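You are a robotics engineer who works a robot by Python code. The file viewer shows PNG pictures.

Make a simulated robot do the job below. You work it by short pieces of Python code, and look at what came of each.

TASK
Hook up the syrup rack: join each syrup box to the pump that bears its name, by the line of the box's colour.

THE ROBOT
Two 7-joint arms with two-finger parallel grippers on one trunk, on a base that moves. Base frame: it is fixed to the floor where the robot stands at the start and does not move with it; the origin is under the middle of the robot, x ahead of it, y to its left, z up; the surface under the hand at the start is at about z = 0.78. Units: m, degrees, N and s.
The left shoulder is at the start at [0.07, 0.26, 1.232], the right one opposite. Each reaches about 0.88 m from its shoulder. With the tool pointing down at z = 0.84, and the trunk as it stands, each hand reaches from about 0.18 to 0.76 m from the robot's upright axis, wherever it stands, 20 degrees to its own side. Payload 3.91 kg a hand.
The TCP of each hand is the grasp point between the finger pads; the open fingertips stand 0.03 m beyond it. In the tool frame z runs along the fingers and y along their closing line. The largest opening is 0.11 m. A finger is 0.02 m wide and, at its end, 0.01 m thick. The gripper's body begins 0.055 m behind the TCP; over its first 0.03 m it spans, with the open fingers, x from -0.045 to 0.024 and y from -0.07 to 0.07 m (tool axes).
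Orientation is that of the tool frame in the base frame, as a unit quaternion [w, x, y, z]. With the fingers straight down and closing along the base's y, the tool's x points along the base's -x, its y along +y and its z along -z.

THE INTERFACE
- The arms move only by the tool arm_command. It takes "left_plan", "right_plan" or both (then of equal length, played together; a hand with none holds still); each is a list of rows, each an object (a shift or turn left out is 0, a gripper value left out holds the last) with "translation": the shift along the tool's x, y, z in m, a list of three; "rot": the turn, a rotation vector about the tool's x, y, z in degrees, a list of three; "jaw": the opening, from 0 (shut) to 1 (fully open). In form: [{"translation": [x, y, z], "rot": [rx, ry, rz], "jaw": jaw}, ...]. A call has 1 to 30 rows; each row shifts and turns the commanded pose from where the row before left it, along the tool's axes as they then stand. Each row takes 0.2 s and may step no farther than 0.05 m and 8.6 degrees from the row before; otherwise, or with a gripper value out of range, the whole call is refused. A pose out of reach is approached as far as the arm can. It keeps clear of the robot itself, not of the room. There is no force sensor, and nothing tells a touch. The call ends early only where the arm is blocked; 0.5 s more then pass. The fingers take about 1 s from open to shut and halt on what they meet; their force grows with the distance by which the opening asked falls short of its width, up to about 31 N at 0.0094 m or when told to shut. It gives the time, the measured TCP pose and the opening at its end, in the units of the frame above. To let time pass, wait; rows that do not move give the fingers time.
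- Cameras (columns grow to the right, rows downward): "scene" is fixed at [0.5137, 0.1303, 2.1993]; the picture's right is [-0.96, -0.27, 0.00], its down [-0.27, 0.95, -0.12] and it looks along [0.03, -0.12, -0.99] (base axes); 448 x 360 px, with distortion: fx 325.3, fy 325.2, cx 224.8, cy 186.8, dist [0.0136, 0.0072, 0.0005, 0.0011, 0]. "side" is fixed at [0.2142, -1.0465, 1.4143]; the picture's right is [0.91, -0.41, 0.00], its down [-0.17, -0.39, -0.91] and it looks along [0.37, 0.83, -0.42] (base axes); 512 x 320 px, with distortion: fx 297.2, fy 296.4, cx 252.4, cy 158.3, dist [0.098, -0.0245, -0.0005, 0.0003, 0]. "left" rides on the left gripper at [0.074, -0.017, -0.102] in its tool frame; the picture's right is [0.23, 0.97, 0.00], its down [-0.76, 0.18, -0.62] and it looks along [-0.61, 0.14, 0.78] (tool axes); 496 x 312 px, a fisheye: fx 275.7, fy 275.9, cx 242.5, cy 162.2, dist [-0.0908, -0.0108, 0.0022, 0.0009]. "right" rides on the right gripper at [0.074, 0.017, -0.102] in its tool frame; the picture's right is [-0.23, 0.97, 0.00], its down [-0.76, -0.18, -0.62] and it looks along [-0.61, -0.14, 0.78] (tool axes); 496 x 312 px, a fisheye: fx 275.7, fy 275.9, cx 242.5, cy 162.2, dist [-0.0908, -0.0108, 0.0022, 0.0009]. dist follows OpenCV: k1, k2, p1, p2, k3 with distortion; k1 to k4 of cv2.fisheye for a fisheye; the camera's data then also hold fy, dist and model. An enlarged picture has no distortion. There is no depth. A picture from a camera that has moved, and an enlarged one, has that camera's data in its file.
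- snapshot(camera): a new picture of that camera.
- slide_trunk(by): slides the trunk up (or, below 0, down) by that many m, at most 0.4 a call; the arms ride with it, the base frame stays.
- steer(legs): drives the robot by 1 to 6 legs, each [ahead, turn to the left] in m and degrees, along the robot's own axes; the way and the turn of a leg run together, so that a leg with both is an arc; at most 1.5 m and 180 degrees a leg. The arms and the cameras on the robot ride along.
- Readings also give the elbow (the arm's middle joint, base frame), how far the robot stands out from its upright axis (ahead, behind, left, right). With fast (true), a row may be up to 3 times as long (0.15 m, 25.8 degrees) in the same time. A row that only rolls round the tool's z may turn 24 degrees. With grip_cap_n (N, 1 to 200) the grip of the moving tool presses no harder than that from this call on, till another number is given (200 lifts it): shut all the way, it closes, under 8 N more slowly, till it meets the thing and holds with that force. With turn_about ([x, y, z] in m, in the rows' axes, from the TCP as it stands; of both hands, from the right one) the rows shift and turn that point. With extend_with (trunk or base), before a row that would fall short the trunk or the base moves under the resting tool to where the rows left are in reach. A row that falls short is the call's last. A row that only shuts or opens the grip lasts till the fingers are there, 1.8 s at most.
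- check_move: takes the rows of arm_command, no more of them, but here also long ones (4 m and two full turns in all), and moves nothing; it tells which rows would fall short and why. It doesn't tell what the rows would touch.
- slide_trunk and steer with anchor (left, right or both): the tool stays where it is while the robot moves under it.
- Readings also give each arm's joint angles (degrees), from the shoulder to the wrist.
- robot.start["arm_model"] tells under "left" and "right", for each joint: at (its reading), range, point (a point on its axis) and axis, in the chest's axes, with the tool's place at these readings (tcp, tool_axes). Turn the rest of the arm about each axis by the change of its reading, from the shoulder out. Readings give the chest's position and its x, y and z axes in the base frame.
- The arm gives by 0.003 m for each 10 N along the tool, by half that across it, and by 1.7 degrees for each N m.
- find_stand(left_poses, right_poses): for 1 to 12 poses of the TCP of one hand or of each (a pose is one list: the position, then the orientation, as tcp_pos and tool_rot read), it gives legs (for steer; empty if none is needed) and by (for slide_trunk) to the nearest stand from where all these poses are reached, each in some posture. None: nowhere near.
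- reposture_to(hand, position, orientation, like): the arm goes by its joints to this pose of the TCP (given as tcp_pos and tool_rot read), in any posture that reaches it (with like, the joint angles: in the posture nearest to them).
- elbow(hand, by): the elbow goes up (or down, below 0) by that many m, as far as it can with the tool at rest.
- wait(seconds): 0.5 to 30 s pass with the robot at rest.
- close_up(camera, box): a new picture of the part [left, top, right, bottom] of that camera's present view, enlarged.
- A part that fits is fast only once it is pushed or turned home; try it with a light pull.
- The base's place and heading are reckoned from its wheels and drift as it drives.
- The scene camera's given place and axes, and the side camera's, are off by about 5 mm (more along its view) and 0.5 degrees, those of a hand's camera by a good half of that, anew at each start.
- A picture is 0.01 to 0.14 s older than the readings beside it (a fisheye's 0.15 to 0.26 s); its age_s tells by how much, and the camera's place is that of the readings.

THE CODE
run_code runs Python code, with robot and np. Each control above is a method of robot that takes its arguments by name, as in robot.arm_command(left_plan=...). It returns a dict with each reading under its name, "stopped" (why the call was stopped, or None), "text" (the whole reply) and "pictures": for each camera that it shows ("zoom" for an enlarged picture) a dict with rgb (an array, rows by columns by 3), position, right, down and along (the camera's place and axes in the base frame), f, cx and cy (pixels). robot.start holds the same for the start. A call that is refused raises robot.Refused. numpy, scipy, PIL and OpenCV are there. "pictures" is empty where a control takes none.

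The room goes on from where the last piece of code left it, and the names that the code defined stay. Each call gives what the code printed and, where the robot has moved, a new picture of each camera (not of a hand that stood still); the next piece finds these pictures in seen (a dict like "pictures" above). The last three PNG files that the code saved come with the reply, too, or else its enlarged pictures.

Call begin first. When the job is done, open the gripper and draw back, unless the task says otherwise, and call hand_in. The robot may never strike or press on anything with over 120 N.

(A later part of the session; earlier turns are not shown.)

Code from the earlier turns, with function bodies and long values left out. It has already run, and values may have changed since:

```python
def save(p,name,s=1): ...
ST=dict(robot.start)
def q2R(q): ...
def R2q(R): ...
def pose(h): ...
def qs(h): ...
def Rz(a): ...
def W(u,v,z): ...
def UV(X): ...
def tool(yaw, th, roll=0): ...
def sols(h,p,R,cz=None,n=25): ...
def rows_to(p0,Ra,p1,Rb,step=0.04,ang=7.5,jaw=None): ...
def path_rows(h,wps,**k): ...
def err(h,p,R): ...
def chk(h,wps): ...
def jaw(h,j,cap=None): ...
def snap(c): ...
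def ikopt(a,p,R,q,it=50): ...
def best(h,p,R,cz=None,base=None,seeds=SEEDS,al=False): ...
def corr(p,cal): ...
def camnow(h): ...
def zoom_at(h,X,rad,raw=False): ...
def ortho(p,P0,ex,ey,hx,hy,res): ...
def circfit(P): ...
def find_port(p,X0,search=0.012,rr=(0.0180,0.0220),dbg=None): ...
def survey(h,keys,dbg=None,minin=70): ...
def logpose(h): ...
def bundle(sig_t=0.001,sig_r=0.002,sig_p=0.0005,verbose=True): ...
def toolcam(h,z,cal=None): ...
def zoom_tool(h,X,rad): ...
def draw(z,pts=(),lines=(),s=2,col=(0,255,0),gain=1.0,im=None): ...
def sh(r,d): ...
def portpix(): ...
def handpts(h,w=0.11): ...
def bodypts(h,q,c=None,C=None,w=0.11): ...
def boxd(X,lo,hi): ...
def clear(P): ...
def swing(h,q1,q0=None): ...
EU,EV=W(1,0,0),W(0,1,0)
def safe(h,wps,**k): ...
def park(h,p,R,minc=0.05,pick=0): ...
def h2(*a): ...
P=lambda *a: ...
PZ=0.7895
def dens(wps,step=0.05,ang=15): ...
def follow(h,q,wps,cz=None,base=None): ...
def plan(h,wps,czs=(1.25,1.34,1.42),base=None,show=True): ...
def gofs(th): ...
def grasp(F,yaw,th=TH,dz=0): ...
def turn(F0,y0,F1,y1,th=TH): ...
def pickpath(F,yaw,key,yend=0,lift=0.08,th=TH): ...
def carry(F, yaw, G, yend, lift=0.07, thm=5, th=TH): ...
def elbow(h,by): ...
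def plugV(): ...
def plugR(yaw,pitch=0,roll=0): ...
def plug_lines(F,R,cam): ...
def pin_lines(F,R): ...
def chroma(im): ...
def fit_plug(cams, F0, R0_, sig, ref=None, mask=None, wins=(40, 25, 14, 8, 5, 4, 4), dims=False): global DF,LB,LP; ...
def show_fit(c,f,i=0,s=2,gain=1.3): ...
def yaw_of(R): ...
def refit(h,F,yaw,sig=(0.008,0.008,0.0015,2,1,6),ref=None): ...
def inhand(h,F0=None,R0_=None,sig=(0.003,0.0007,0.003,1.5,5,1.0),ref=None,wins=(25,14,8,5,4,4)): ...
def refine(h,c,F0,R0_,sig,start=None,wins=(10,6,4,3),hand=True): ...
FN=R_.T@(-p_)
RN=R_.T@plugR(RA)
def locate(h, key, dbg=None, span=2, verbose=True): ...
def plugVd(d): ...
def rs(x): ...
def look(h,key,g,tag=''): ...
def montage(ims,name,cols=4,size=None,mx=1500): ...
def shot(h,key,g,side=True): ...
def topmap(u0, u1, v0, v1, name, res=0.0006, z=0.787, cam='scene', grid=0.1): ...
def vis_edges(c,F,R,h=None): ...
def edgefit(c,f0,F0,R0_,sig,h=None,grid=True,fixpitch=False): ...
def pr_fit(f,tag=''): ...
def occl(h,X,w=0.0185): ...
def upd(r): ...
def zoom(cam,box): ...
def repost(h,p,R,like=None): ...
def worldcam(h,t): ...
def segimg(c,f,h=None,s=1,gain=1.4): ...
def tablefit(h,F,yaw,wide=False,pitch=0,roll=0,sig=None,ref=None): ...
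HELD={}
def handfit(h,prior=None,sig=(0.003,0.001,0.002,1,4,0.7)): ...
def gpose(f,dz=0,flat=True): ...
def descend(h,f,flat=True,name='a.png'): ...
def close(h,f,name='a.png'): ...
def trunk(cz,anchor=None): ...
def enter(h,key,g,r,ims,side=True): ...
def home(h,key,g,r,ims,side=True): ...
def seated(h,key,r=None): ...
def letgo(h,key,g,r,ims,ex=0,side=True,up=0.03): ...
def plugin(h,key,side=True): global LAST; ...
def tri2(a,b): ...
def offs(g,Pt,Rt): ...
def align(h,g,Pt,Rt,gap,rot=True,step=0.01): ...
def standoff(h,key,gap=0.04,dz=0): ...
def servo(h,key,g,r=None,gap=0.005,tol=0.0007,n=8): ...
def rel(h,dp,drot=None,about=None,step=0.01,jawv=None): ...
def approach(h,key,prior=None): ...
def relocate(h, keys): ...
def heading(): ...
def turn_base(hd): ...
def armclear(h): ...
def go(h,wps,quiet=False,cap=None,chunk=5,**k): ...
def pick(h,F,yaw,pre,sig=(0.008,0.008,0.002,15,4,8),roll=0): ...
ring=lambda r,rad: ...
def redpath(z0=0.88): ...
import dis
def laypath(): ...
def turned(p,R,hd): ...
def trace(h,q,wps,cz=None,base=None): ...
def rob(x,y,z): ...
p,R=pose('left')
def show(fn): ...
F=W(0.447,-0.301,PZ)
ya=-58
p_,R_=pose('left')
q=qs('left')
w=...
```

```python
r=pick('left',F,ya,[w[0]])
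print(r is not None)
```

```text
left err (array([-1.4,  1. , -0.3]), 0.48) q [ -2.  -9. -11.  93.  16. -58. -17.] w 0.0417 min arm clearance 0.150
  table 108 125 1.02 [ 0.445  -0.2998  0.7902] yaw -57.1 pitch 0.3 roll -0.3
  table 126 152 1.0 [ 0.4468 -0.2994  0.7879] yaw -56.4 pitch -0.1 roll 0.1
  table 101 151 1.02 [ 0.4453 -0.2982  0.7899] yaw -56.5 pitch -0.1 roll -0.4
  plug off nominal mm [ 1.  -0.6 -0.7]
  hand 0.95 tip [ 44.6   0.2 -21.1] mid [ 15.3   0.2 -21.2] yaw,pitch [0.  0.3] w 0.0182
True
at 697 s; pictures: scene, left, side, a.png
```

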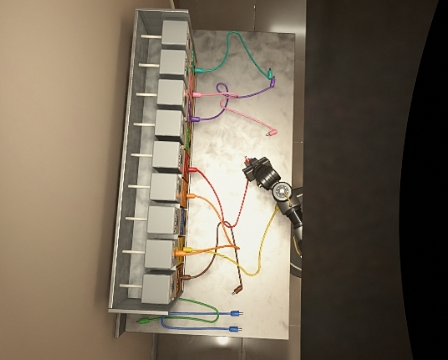

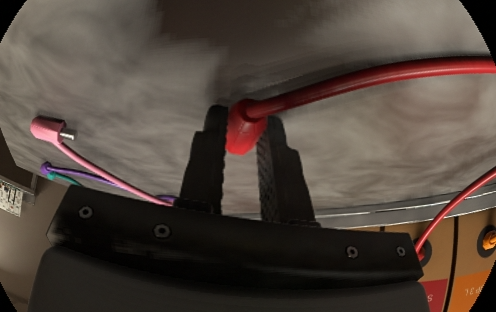

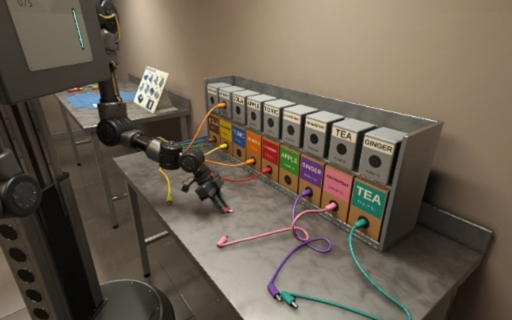

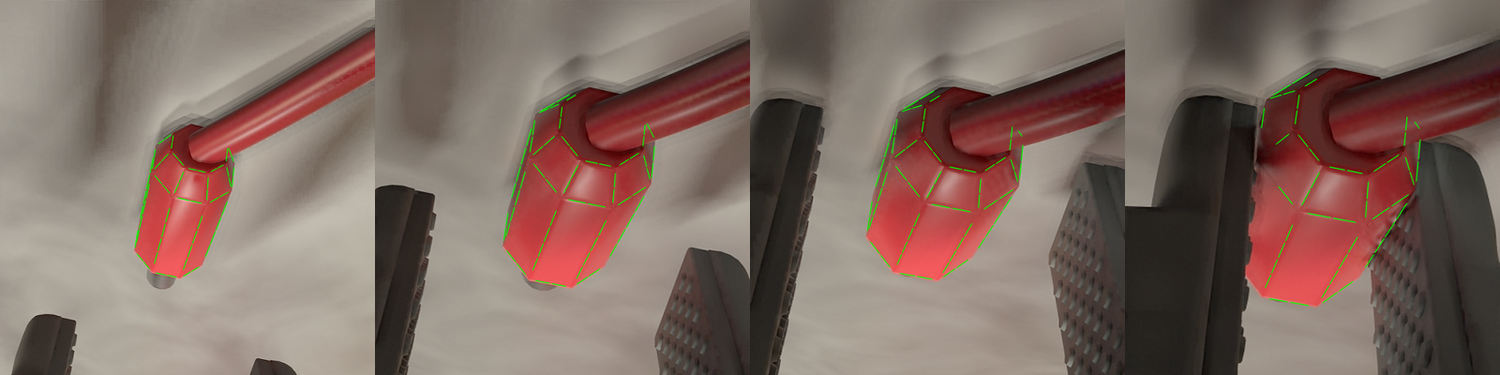

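```python
p,R=pose('left')
r=safe('left',[(p+np.array([0,0,0.06]),R),(W(0.48,-0.36,0.97),tool(-35,40)),(W(0.54,-0.43,1.06),tool(-10,38))],step=0.03)
HELD['left']=handfit('left',HELD['left'],sig=(0.003,0.001,0.003,1,8,0.7))
r=safe('left',[standoff('left',('p',6),0.06),standoff('left',('p',6))])
```

```text
left err (array([ 0.2, -1. ,  0.1]), 0.59) q [ 48. -16. -38.  49.  81. -71.  -4.] w 0.0183 min arm clearance 0.190
  hand 0.93 tip [ 44.3  -0.1 -21. ] mid [ 15.    0.1 -21.1] yaw,pitch [-0.3  0.4] w 0.0183
tool tilt 32.6, clearance at home: fingers 4.3 body 20.6 mm
tool tilt 32.6, clearance at home: fingers 4.3 body 20.6 mm
left err (array([ 1.3, -0.7, -2. ]), 0.59) q [ 61. -16. -29.  26.  53. -72.  25.] w 0.0183 min arm clearance 0.116
at 702 s; pictures: scene, left, side, 1302_zoom.png
```

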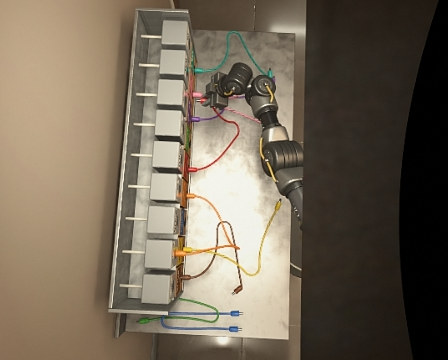

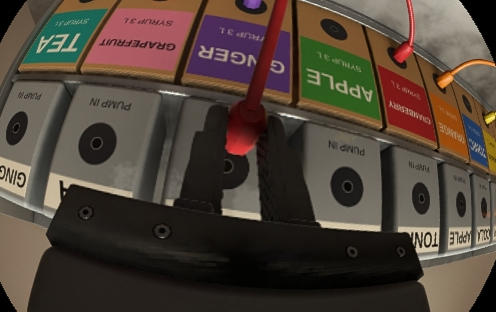

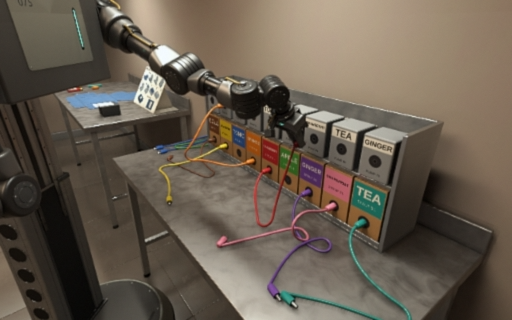

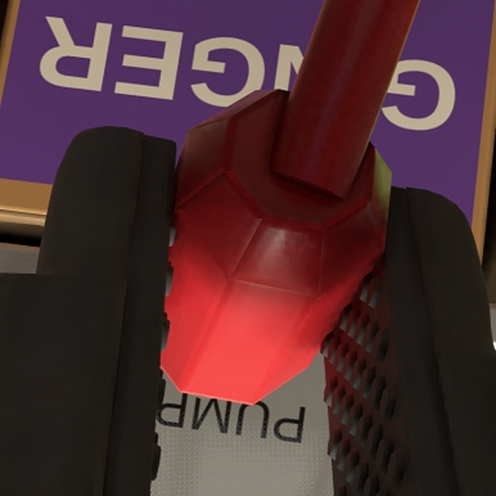

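```python
print(chk('left',[standoff('left',('p',6),-0.025)]))
elbow('left',0.03)
print(chk('left',[standoff('left',('p',6),-0.025)]))
p_,R_=pose('left'); trace('left',qs('left'),[(p_,R_),standoff('left',('p',6),-0.015),standoff('left',('p',6),-0.025)])
```

```text
tool tilt 32.6, clearance at home: fingers 4.3 body 20.6 mm
every row is in reach
elbow None [ 64. -19. -19.  18.  57. -62.  19.] [ 0.3998 -0.1258  1.2876]
tool tilt 32.6, clearance at home: fingers 4.3 body 20.6 mm
every row is in reach
tool tilt 32.6, clearance at home: fingers 4.3 body 20.6 mm
tool tilt 32.6, clearance at home: fingers 4.3 body 20.6 mm
  1 [ 0.66 -0.45  1.08] 10 [ 63.  -4. -37.  31.  -1. -79.  74.] 0.062
  2 [ 0.67 -0.45  1.08] 10 [ 66.  -4. -37.  25.  -4. -75.  77.] 0.053
at 703 s; pictures: scene, side
```

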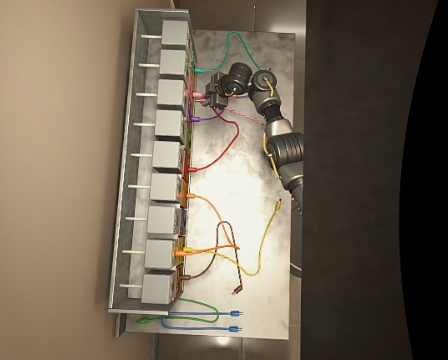

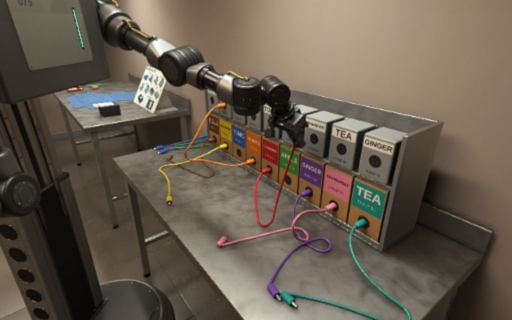

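```python
for i in range(4):
    elbow('left',-0.025)
    if qs('left')[4]<15 or qs('left')[3]>43: break
print(chk('left',[standoff('left',('p',6),-0.025)]))
```

```text
elbow None [ 62. -17. -27.  24.  55. -70.  23.] [ 0.4043 -0.1168  1.2693]
elbow None [ 59. -12. -36.  32.  47. -79.  33.] [ 0.415  -0.0941  1.2497]
elbow None [ 58. -10. -40.  37.  40. -83.  41.] [ 0.4261 -0.0807  1.2383]
elbow None [ 58. -10. -40.  37.  40. -83.  41.] [ 0.4261 -0.0807  1.2383]
tool tilt 32.6, clearance at home: fingers 4.3 body 20.6 mm
every row is in reach
at 706 s; pictures: scene, side
```

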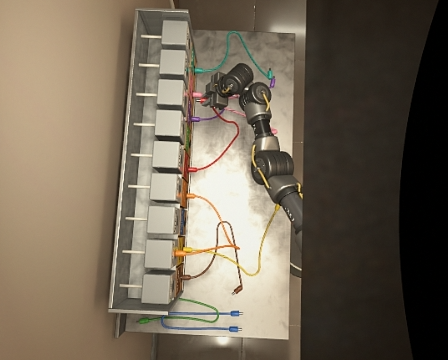

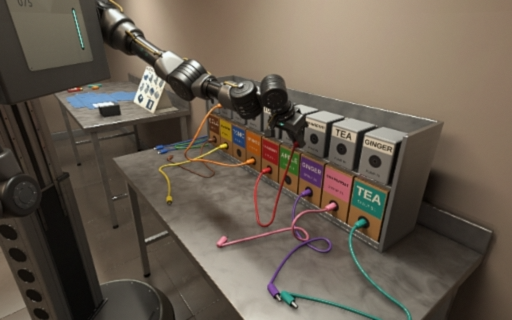

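```python
r=plugin('left',('p',6))
print(UV(pose('left')[0]),qs('left'))
```

```text
hand 0.95 tip [ 44.3   0.1 -20.9] mid [ 15.    0.1 -21.1] yaw,pitch [-0.1  0.3] w 0.0183
  locate [(4, 120, [1.7, 1.1, 0.1]), (5, 120, [0.8, 1.0, 0.2]), (6, 45, [-0.9, 1.0, 0.6]), (7, 120, [-0.7, 1.7, 0.4])] -> [0.6 1.3 0.1] [-0.01 -0.   -0.3 ]
start [-38.9  -1.5  -0.1] [0.3 0.3] [ 58. -10. -40.  37.  40. -83.  41.]
  hand 0.95 tip [ 44.4   0.1 -21. ] mid [ 15.1   0.1 -21.1] yaw,pitch [-0.1  0.3] w 0.0183
  at tip offset mm [-16.6  -0.5  -0.6] ang [ 0.3 -0.3]
  at tip offset mm [-6.3  0.3 -0.7] ang [ 0.2 -0.3]
  entered tip offset mm [ 3.7 -0.   0.1] ang [ 0.2 -0.5]
  hand 0.93 tip [ 44.1  -0.  -20.9] mid [ 14.8   0.  -21. ] yaw,pitch [-0.1  0.2] w 0.0183
  by new fit [ 3.4 -0.1  0.2] [ 0.3 -0.6]
  pushed tip offset mm [13.7 -0.   0.1] ang [ 0.2 -0.9]
  pushed more tip offset mm [15.3 -0.   0.1] ang [ 0.2 -1. ]
  hand 0.95 tip [ 44.4   0.2 -21.1] mid [ 15.1   0.2 -21.2] yaw,pitch [-0.   0.1] w 0.0183
  by new fit [15.4  0.1 -0.1]
  after light pull tip offset mm [8.6 0.1 1.6] ang [0. 0.]
  seated ('p', 6) face offset mm [-0.4   0.18 -0.05] ang [-0.7   0.17 -0.25] 1.02
ok True
[ 0.6393 -0.449   1.1075] [ 61.4  -8.3 -36.5  35.7  38.2 -83.7  38.3]
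at 716 s; pictures: scene, left, side, a.png
```

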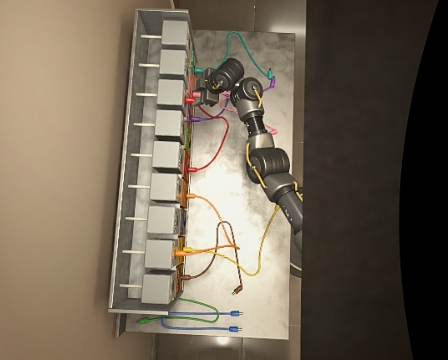

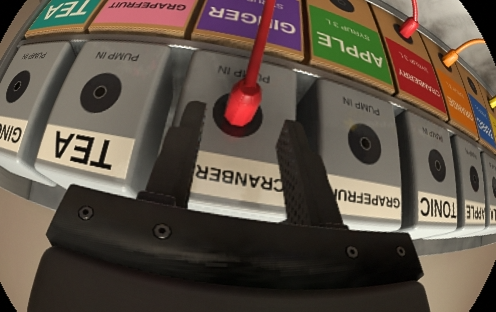

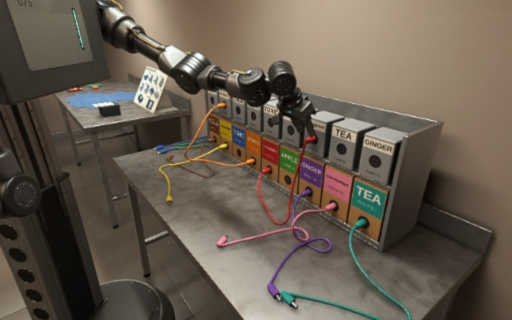

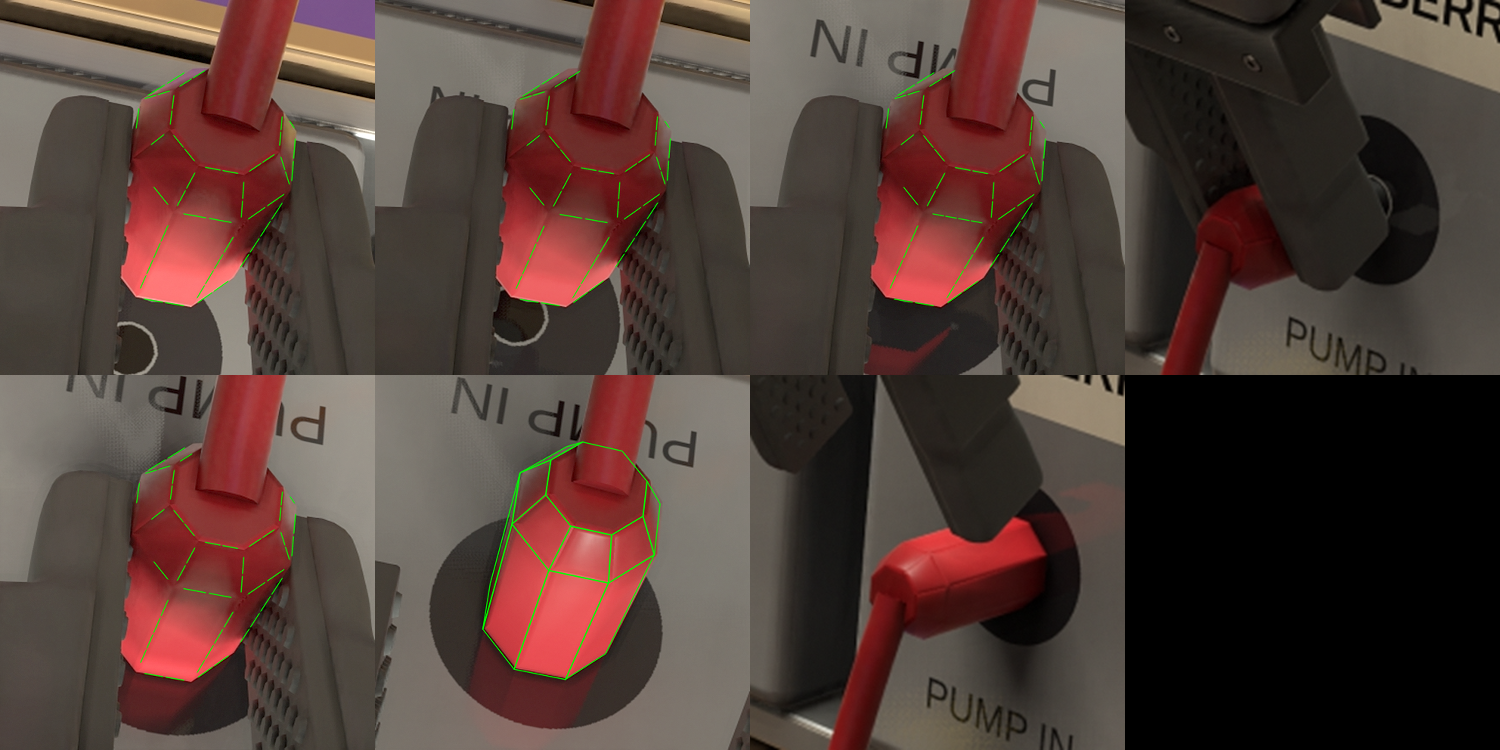

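```python
p,R=pose('left')
r=safe('left',[(p-0.05*EU+np.array([0,0,0.03]),R),(W(0.45,-0.3,1.08),tool(-35,40))])
F=W(0.297,-0.117,PZ); ya=-105
HELD['left']=dict(F=FN,R=RN)
import io,contextlib
def quiet(fn,*a,**k):
    with contextlib.redirect_stdout(io.StringIO()): return fn(*a,**k)
so=lambda h,key,gap=0.04,dz=0: quiet(standoff,h,key,gap,dz)
w=[grasp(F,ya,dz=0.05),grasp(F,ya),grasp(F,ya,dz=0.06),(W(0.35,0.0,0.92),tool(-70,36)),(W(0.42,0.15,0.98),tool(-30,38)),(W(0.52,0.22,1.06),tool(-5,38)),so('left',('p',0)),so('left',('p',0),-0.016)]
for hd in (-25,-10,5):
    print(hd); plan('left',w,czs=(1.415,),base=(0,0,hd))
```

```text
left err (array([ 0.6, -1.1,  1.5]), 0.63) q [  51.   24.  -88.  116.   50. -107.   48.] w 0.0422 min arm clearance 0.105
-25
left no plan
-10
left 4 1.415 [ 34.  30. -88. 104. -32. -34.  44.] [ 80.  64. -99. 111. -60. -41. 153.] 0.062
5
left 9 1.415 [ 42.  16. -94.  93. -39. -27.  44.] [  83.   41. -100.   97.  -59.  -36.  147.] 0.062
at 719 s; pictures: scene, left, side
```

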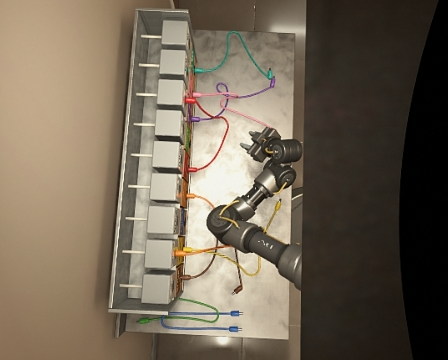

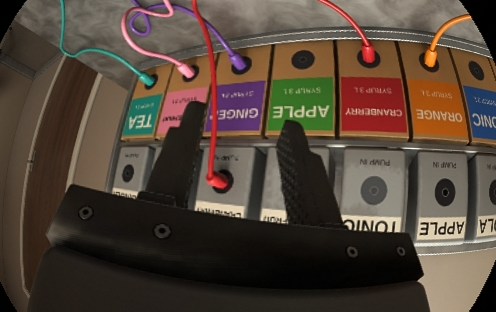

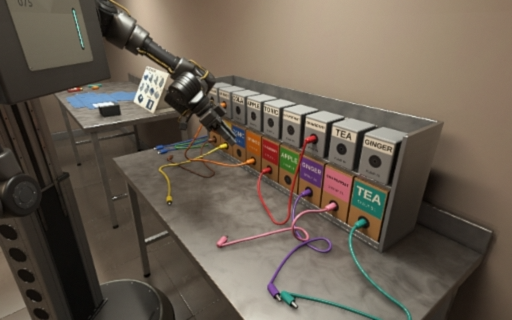

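```python
def pre_turn(p,R,hd):   # pose now that becomes (p,R) after turning to hd
    M=Rz(heading()-hd); return M@p, M@R
w0=pre_turn(W(0.40,-0.14,1.0),tool(-70,33),5)
print(UV(w0[0]))
p_,R_=pose('left'); w_=[(W(0.38,-0.36,1.02),tool(-70,36)),w0]; trace('left',qs('left'),[(p_,R_)]+w_)
r=safe('left',w_)
print({k:v for k,v in ST.items() if 'elbow' in k or 'stands' in k})
```

```text
[ 0.2124 -0.3668  1.    ]
  1 [ 0.38 -0.36  1.02] 10 [ 14.   0. -30. 108.  -8. -84.  18.] 0.129
  2 [ 0.21 -0.37  1.  ] 1 [ -0. -22. -30. 105.  22. -88. -57.] 0.129
left err (array([-0.2,  1.1, -1. ]), 0.3) q [ 37.   5. -60. 100. -72. -56.  82.] w 0.0422 min arm clearance 0.210
{'left_elbow': array([0.4074, 0.0393, 1.1232]), 'right_elbow': array([-0.0516, -0.255 ,  1.0385]), 'stands out': [0.477, 0.284, 0.334, 0.674]}
at 726 s; pictures: scene, left, side
```

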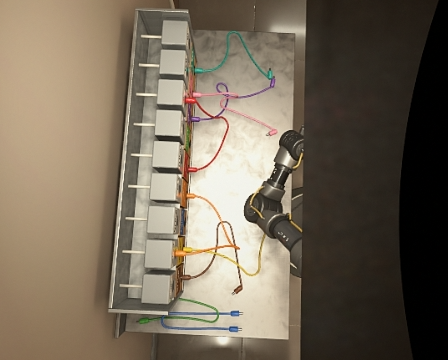

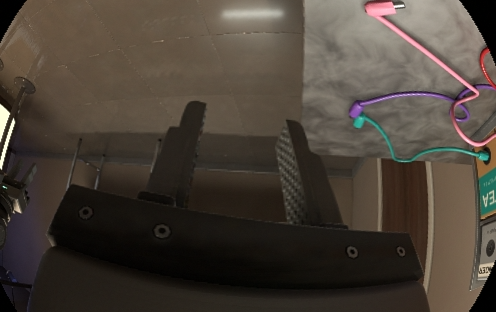

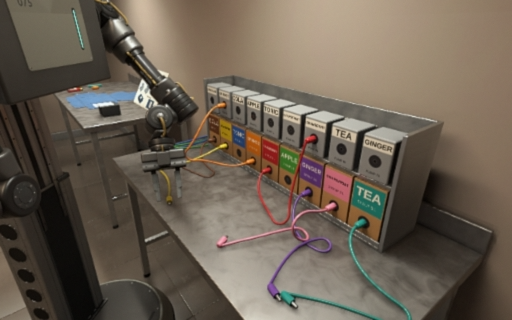

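```python
r=turn_base(5)
r=safe('left',[(W(0.44,-0.12,1.0),tool(-40,36))])
relocate('left',[('p',2),('p',3),('p',4),('b',2),('b',5)])
F=W(0.297,-0.117,PZ)
p_,R_=pose('left')
w=[(W(0.35,-0.1,0.93),tool(-85,33)),grasp(F,ya,dz=0.05),grasp(F,ya),grasp(F,ya,dz=0.06),(W(0.35,0.0,0.92),tool(-70,36)),(W(0.42,0.15,0.98),tool(-30,38)),(W(0.52,0.22,1.06),tool(-5,38)),so('left',('p',0)),so('left',('p',0),-0.016)]
trace('left',qs('left'),[(p_,R_)]+w)
```

```text
steer None [-0.0026, 0.0028, 5.6] 4.7
left err (array([-1. , -1. , -1.9]), 0.34) q [ 32.   4. -58. 102. -62. -76.  94.] w 0.0422 min arm clearance 0.229
residual mm [[-0.3, -6.3, 0.4], [-4.6, -4.5, 2.8]]
correction 0.75 [ 0.9 -3.5  0. ]
  1 [ 0.35 -0.1   0.93] 27 [ 50.  16. -95. 103. -40. -39.  71.] 0.231
  2 [ 0.3  -0.09  0.86] 27 [ 42.  15. -95.  93. -38. -27.  44.] 0.231
  3 [ 0.3  -0.09  0.81] 27 [ 35.  13. -90.  82. -36. -24.  32.] 0.231
  4 [ 0.3  -0.09  0.87] 27 [ 43.  15. -94.  95. -40. -28.  46.] 0.231
  5 [0.35 0.   0.92] 27 [ 33.  33. -83. 115. -27. -47.  59.] 0.231
  6 [0.42 0.15 0.98] 15 [ 23.  51. -69. 129. -16. -63.  75.] 0.231
  7 [0.52 0.22 1.06] 7 [  81.   47. -110.  128.  -62.  -58.  165.] 0.212
  8 [0.61 0.21 1.08] 7 [  83.   42. -102.  109.  -64.  -42.  159.] 0.117
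  9 [0.66 0.21 1.08] 7 [ 82.  40. -99.  97. -59. -37. 147.] 0.062
at 730 s; pictures: scene, right, left, side, 1379_zoom.png, 1380_zoom.png
```

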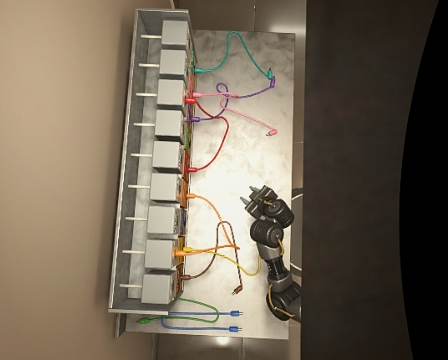

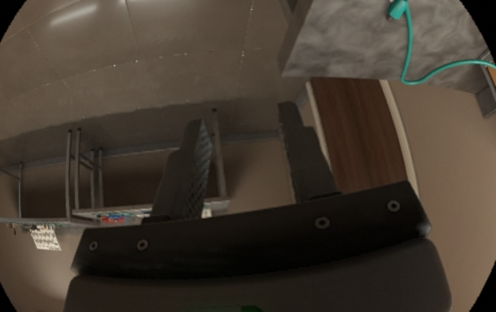

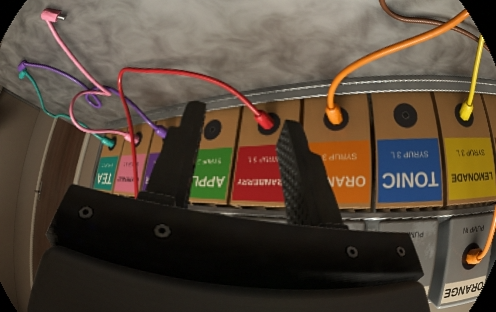

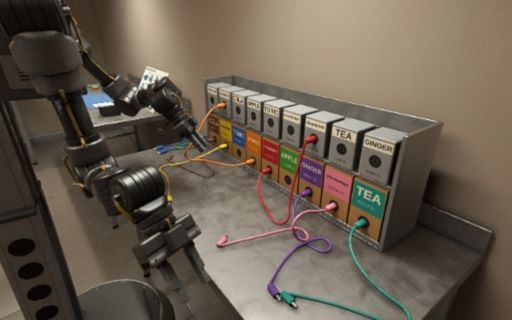

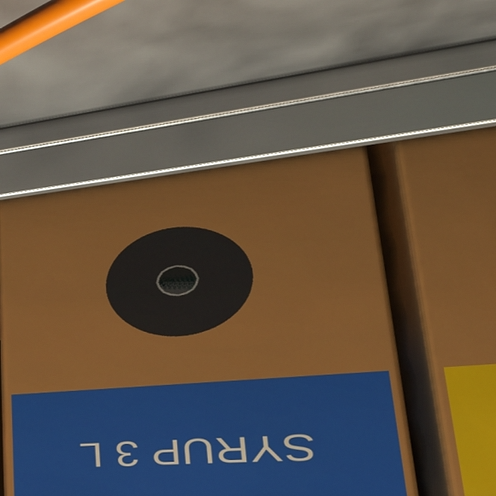

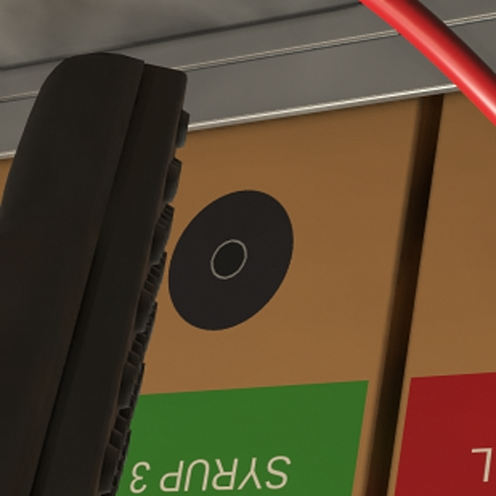

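```python
r=pick('left',F,ya,[w[0]])
print(r is not None)
```

```text
left err (array([1.3, 1. , 1.9]), 0.34) q [ 34.  15. -81.  92. -48. -31.  37.] w 0.0422 min arm clearance 0.155
  table 52 113 0.94 [ 0.2946 -0.1132  0.7849] yaw -112.3 pitch -0.5 roll -0.4
  table 111 124 1.06 [ 0.3001 -0.1153  0.7897] yaw -110.6 pitch 0.1 roll -0.1
  table 108 115 1.05 [ 0.2991 -0.1185  0.7869] yaw -109.8 pitch 0.2 roll -0.4
  plug off nominal mm [ 0.8  1.9 -2.1]
  hand 0.96 tip [ 44.6   0.  -20.5] mid [ 15.3   0.2 -20.3] yaw,pitch [-0.3 -0.2] w 0.0183
True
at 736 s; pictures: scene, left, side, a.png
```

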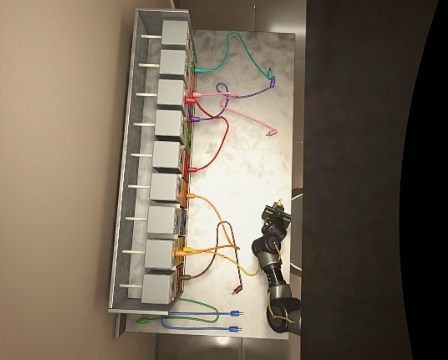

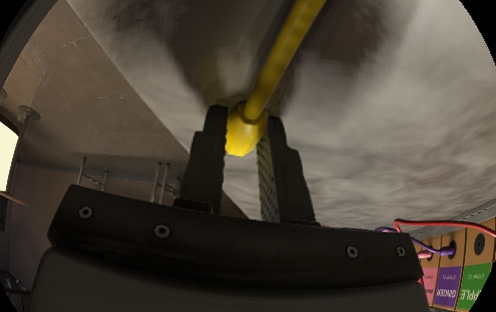

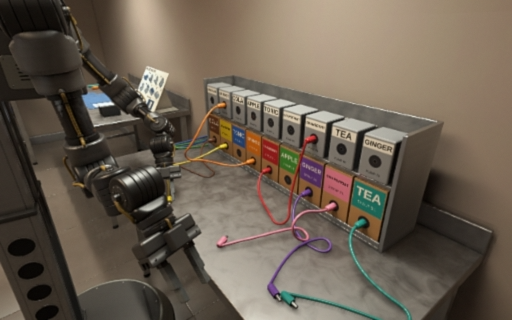

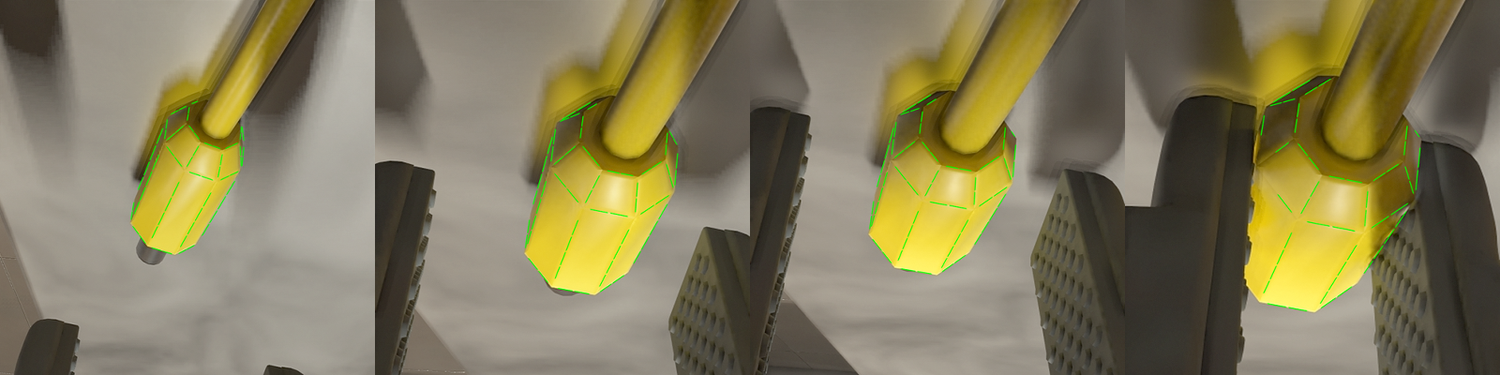

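```python
p,R=pose('left')
w=[(p+np.array([0,0,0.08]),R),(W(0.35,-0.02,0.97),tool(-75,38)),(W(0.42,0.14,1.0),tool(-35,40)),(W(0.54,0.22,1.05),tool(-8,40))]
trace('left',qs('left'),[(p,R)]+w)
r=safe('left',w,step=0.03)
z=zoom('side',[130,70,310,220]); save(z,'b.png',2)
```

```text
1 [ 0.31 -0.09  0.89] 35 [ 48.  15. -97.  96. -43. -23.  47.] 0.239
  2 [ 0.35 -0.02  0.97] 23 [ 44.  31. -89. 121. -35. -46.  70.] 0.239
  3 [0.42 0.14 1.  ] 13 [ 30.  52. -75. 131. -17. -61.  76.] 0.239
  4 [0.54 0.22 1.05] 13 [ 70.  52. -98. 123. -50. -59. 141.] 0.195
left err (array([-3.6, -1.7,  1.3]), 0.21) q [ 45.  50. -61. 123. -69. -62. 136.] w 0.0183 min arm clearance 0.198
at 742 s; pictures: scene, left, side, b.png
```

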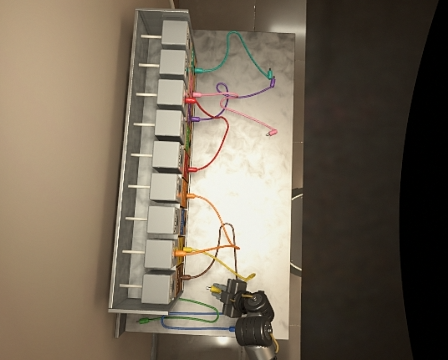

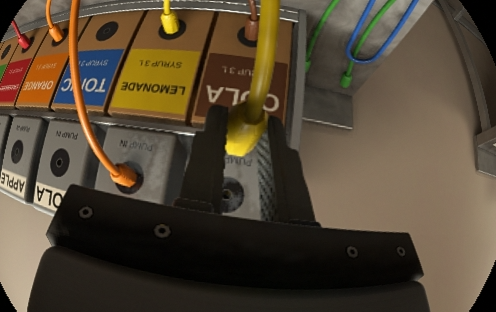

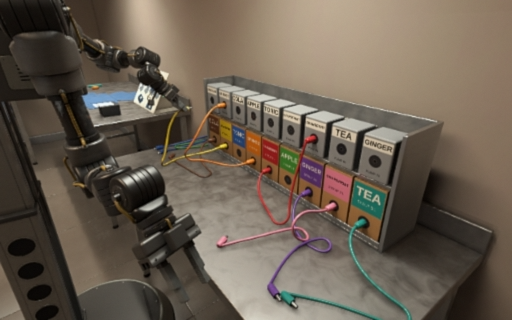

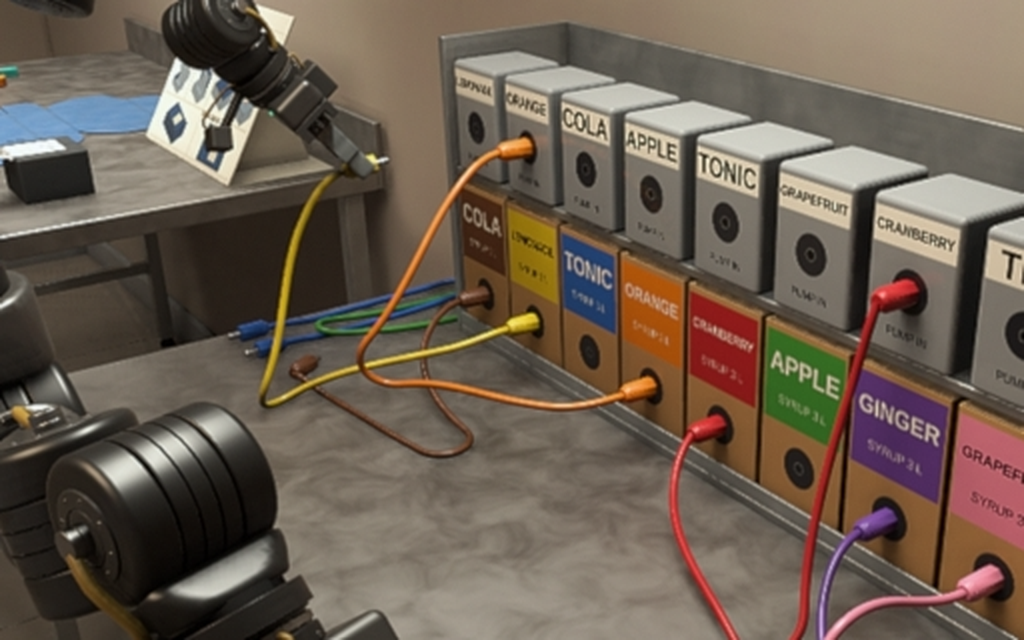

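```python
HELD['left']=handfit('left',HELD['left'],sig=(0.003,0.001,0.003,1,8,0.7))
r=safe('left',[so('left',('p',0),0.06),standoff('left',('p',0))])
print(chk('left',[so('left',('p',0),-0.025)]))
if r: r=plugin('left',('p',0))
print(UV(pose('left')[0]),qs('left'))
```

```text
hand 0.92 tip [ 44.5  -0.1 -20.4] mid [ 15.2   0.1 -20.3] yaw,pitch [-0.6 -0.2] w 0.0183
tool tilt 33.2, clearance at home: fingers 4.5 body 21.8 mm
left err (array([2.3, 0.3, 1. ]), 0.51) q [ 68.  43. -78. 108. -77. -47. 152.] w 0.0183 min arm clearance 0.115
every row is in reach
  hand 0.96 tip [ 44.2  -0.1 -20.4] mid [ 14.9   0.1 -20.2] yaw,pitch [-0.4 -0.3] w 0.0183
  locate [(1, 92, [1.5, -0.9, 2.0])] -> [ 1.2 -0.8  2.1] [-0.01 -0.    0.02]
start [-39.2   1.   -0.9] [-0.8  0. ] [ 68.  43. -78. 108. -77. -47. 152.]
  hand 0.96 tip [ 44.2  -0.1 -20.4] mid [ 14.9   0.1 -20.2] yaw,pitch [-0.4 -0.3] w 0.0183
  at tip offset mm [-16.1  -0.1  -0.3] ang [0.3 0. ]
  at tip offset mm [-7.1  0.7  0.9] ang [0.4 0. ]
  servo tip offset mm [-5.3 -0.3 -0. ] ang [0.4 0. ]
  entered tip offset mm [ 5.  -0.9 -0.3] ang [ 0.1 -0.1]
  hand 0.97 tip [ 44.3  -0.  -20.4] mid [ 15.    0.1 -20.2] yaw,pitch [-0.3 -0.3] w 0.0183
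  by new fit [ 5.  -0.9 -0.3] [0.1 0. ]
  pushed tip offset mm [12.3 -0.8 -0.7] ang [-0.2 -0.7]
  pushed more tip offset mm [16.6 -0.9 -0.5] ang [-0.3 -0.7]
  hand 0.97 tip [ 44.3  -0.  -20.4] mid [ 15.    0.1 -20.2] yaw,pitch [-0.3 -0.3] w 0.0183
  by new fit [16.6 -0.8 -0.5]
  after light pull tip offset mm [10.3 -0.3  0.4] ang [0.1 0.2]
  seated ('p', 0) face offset mm [-0.6   0.13 -0.14] ang [-0.44 -0.67 -0.53] 1.03
ok True
[0.6401 0.2076 1.1067] [ 76.5  41.6 -83.3 103.4 -75.5 -40.8 152.9]
at 756 s; pictures: scene, left, side, a.png
```

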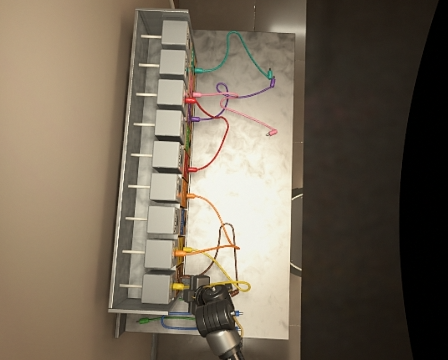

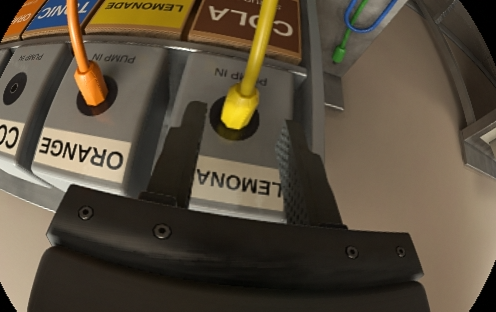

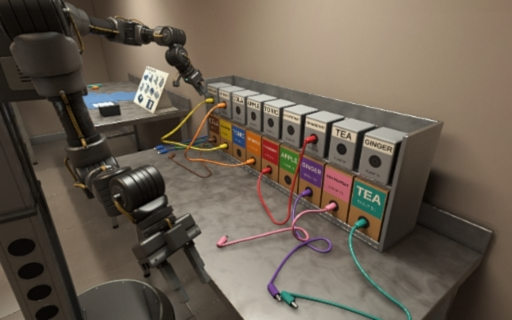

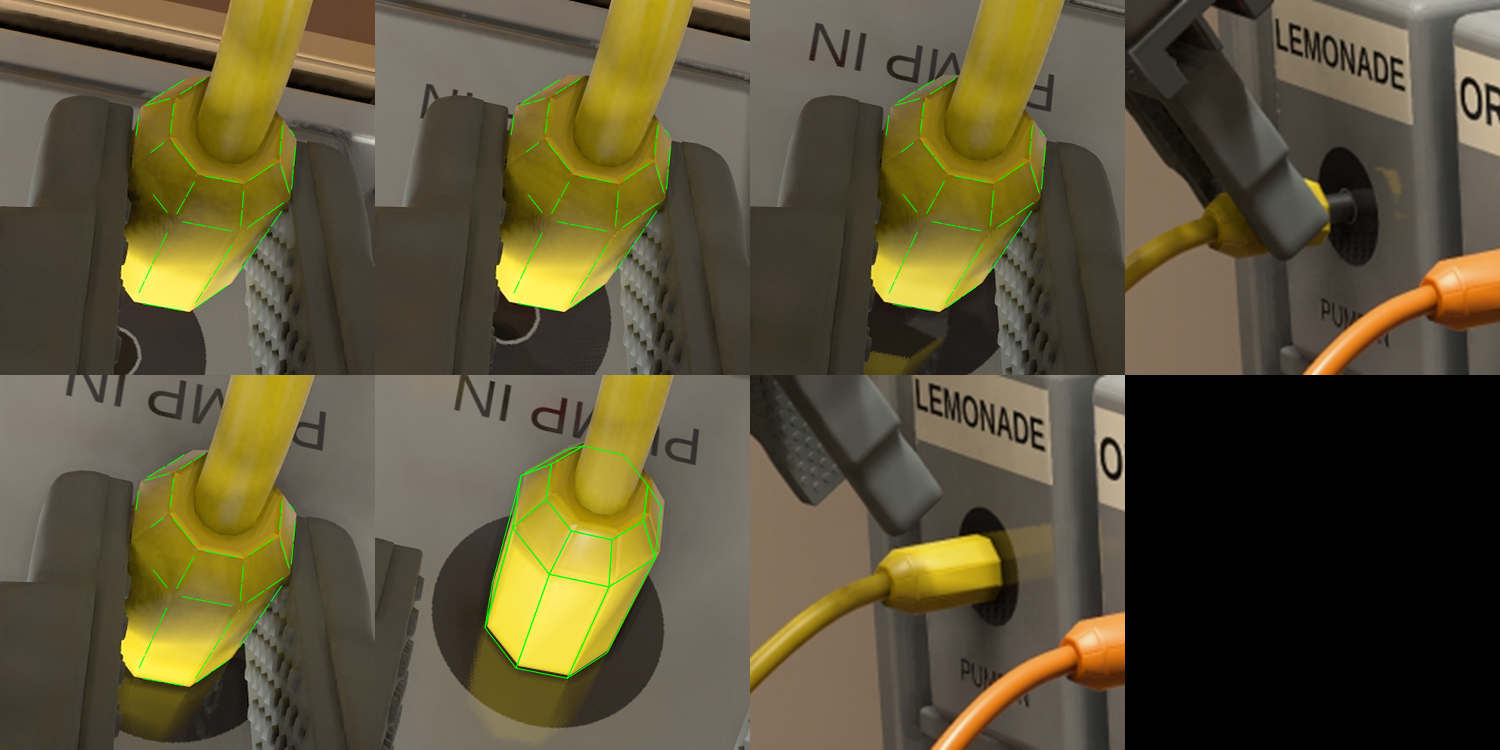

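```python
p,R=pose('left')
w=[(p+np.array([0,0,0.04])-0.01*EU,R),(W(0.58,0.05,1.15),tool(-30,40)),(W(0.5,-0.2,1.1),tool(-50,40))]
trace('left',qs('left'),[(p,R)]+w)
r=safe('left',w)
topmap(0.25,0.95,-0.15,0.55,'a.png')
z=zoom('side',[130,90,270,200]); save(z,'b.png',2)
```

```text
1 [0.63 0.21 1.15] 7 [  97.   40. -108.  110.  -67.  -32.  165.] 0.094
  2 [0.58 0.05 1.15] 7 [  94.   30. -107.  117.  -54.  -38.  146.] 0.094
  3 [ 0.5 -0.2  1.1] 7 [ 79.  -1. -96.  93. -54. -41. 128.] 0.094
left err (array([-0.6, -0.6, -1.2]), 0.51) q [ 78.  -1. -96.  93. -54. -41. 128.] w 0.0417 min arm clearance 0.152
at 761 s; pictures: scene, left, side, a.png, b.png
```

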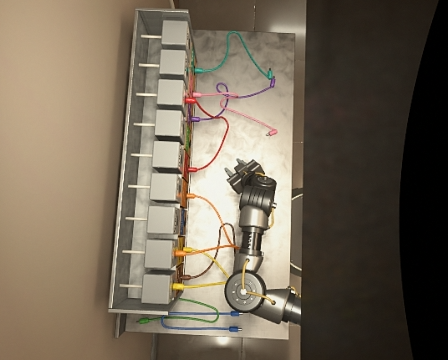

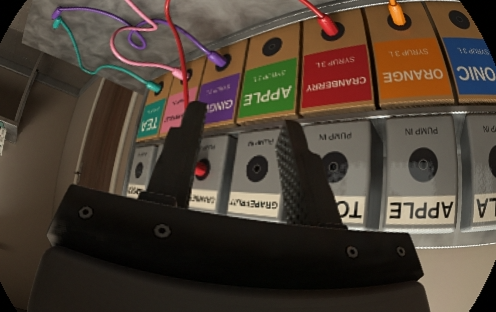

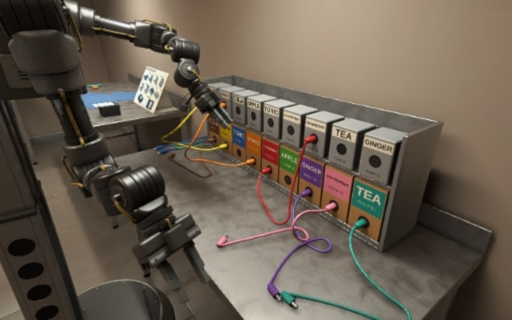

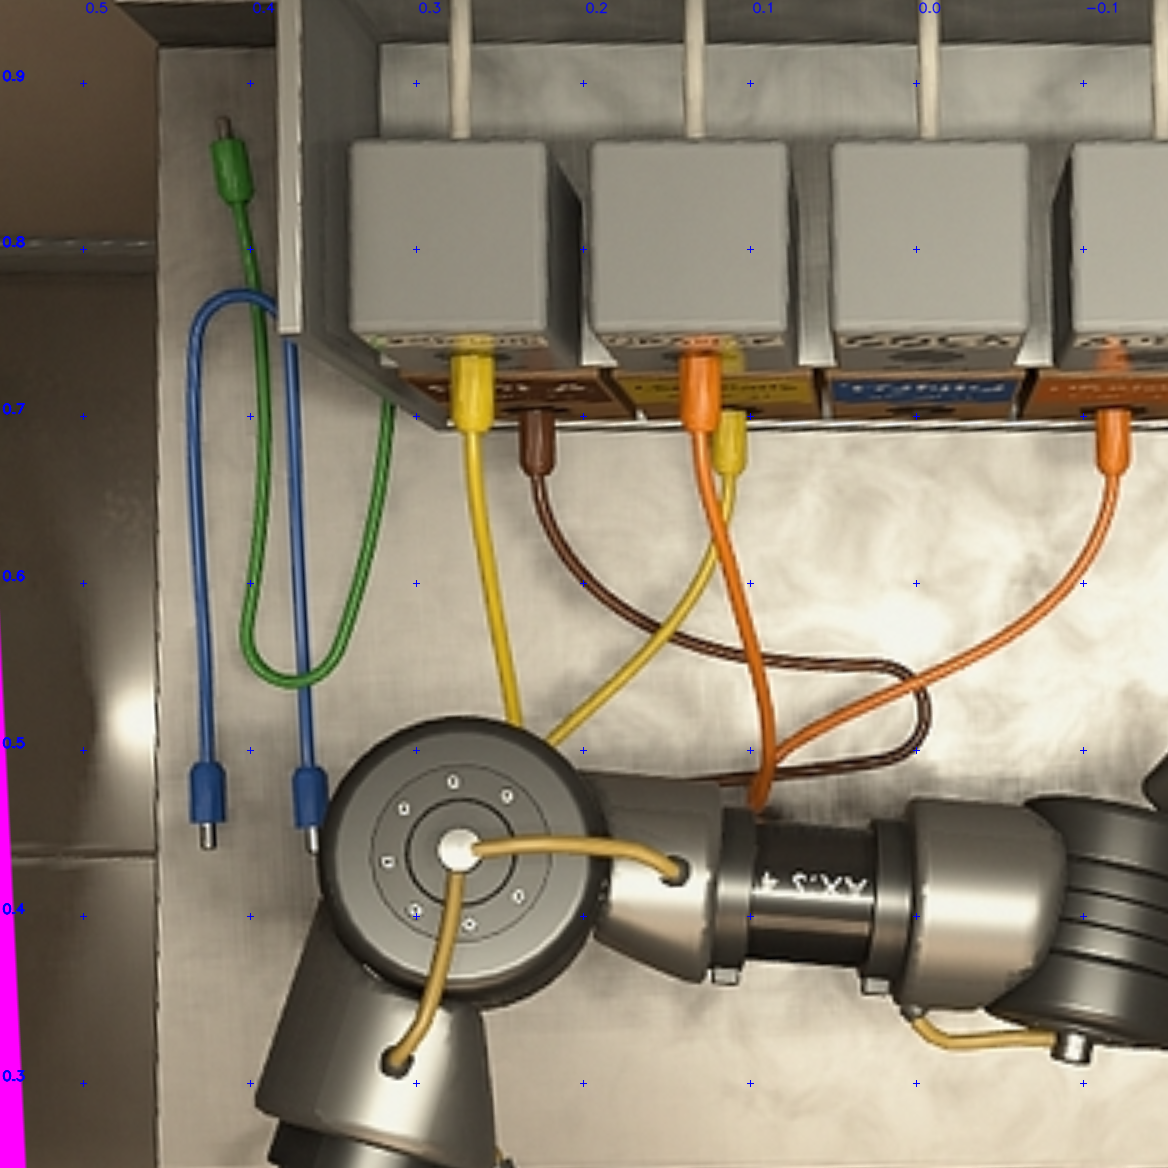

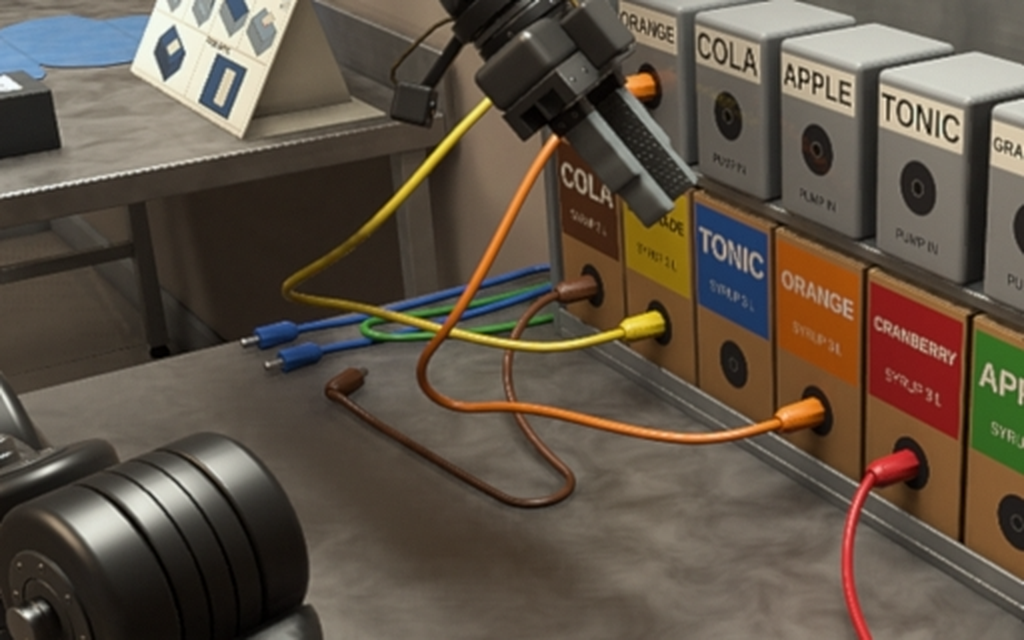

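```python
F=W(0.455,0.420,PZ); ya=181
HELD['left']=dict(F=FN,R=RN)
def bluepath(s=1):
    Y=(lambda a: a) if s>0 else (lambda a: -a)
    return [grasp(F,ya,dz=0.05),grasp(F,ya),grasp(F,ya,dz=0.08),(W(0.50,0.41,0.98),tool(Y(135),33)),(W(0.52,0.40,1.06),tool(Y(90),36)),(W(0.58,0.39,1.18),tool(Y(50),48)),(W(0.64,0.38,1.35),tool(Y(25),68)),(W(0.66,0.37,1.55),tool(10,85)),(W(0.6,0.33,1.75),tool(10,88))]
for s in (1,-1):
  for hd in (-25,-10,5,20):
    print(s,hd); plan('left',bluepath(s),czs=(1.25,1.415),base=(0,0,hd))
```

```text
1 -25
left no plan
1 -10
left 6 1.25 [ 90.  23. 126.  88.  56.  34.   4.] [ 157.  -10.   69.   68.   71.   -5. -138.] 0.059
1 5
left 1 1.25 [ 90.   8. 129.  74.  62.  42.  18.] [ 152.  -16.   80.   59.   68.   -8. -125.] 0.074
1 20
left no plan
-1 -25
left 4 1.415 [  37.   72. -106.   62.  -51.   31.  -60.] [ 42. 138.   8. 114. -75. -15. 147.] 0.066
left 1 1.25 [-31. 102. -33.  93. -51.  31. -52.] [ 22. 146.  30.  69. -78.  -7. 121.] 0.071
-1 -10
left 13 1.415 [  58.   53. -122.   52.  -62.   32.  -65.] [ 17. 134.  29. 111. -71. -20. 154.] 0.061
-1 5
left 8 1.25 [  91.   42. -136.   70.  -76.   35.  -60.] [160.  30. -98.  55. -75. -19. 118.] 0.065
-1 20
left no plan
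at 761 s; pictures: none, as the robot has not moved
```

```python
r=turn_base(-10)
r=safe('left',[(W(0.52,-0.1,1.08),tool(-35,38))])
relocate('left',[('p',2),('p',3),('p',4),('b',2),('b',5)])
F=W(0.455,0.420,PZ)
p_,R_=pose('left')
pre=[(W(0.48,0.05,1.08),tool(-90,33)),(W(0.43,0.25,1.05),tool(-135,33)),(W(0.45,0.41,0.95),tool(-175,33))]
trace('left',qs('left'),[(p_,R_)]+pre+bluepath(-1))
print(chk('left',pre+bluepath(-1)[:2]))
```

```text
steer None [-0.0003, 0.0015, -9.4] -9.4
left err (array([-1.4, -1.1,  1.7]), 0.34) q [  81.   21. -103.  118.  -72.  -52.  169.] w 0.0417 min arm clearance 0.168
residual mm [[-0.1, 0.1, 0.1], [1.0, 0.6, -0.7], [-0.5, 0.8, 1.0], [1.3, 0.5, -0.8]]
correction -0.29 [-0.4  3.   0. ]
  1 [0.48 0.05 1.08] 2 [ 74.  60. -96. 127. -44. -15.  78.] 0.17
  2 [0.43 0.25 1.05] 2 [  79.   79. -108.  117.  -57.   18.   13.] 0.147
  3 [0.45 0.41 0.95] 2 [  73.   68. -122.   82.  -67.   22.  -51.] 0.095
  4 [0.48 0.42 0.86] 2 [  58.   52. -120.   52.  -63.   31.  -65.] 0.065
  5 [0.48 0.42 0.81] 2 [  50.   42. -126.   33.  -57.   42.  -67.] 0.061
  6 [0.48 0.42 0.89] 2 [  64.   56. -124.   61.  -63.   29.  -61.] 0.061
  7 [0.5  0.41 0.98] 2 [  72.   75. -114.   75.  -61.   36.  -24.] 0.061
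  8 [0.52 0.4  1.06] 2 [ 19.  96. -59.  96. -32.  34.  31.] 0.061
  9 [0.58 0.39 1.18] 2 [ 53. 108. -82. 111. -14.  18.  74.] 0.061
  10 [0.64 0.38 1.35] 2 [ 86. 111. -80. 122. -27.  -6.  97.] 0.061
  11 [0.66 0.37 1.55] 2 [ 17. 118.   4. 128. -57. -44. 153.] 0.061
  12 [0.6  0.33 1.75] 2 [ 16. 135.  28. 112. -70. -20. 155.] 0.061
every row is in reach
at 765 s; pictures: scene, right, left, side, 1457_zoom.png, 1458_zoom.png, 1459_zoom.png
```

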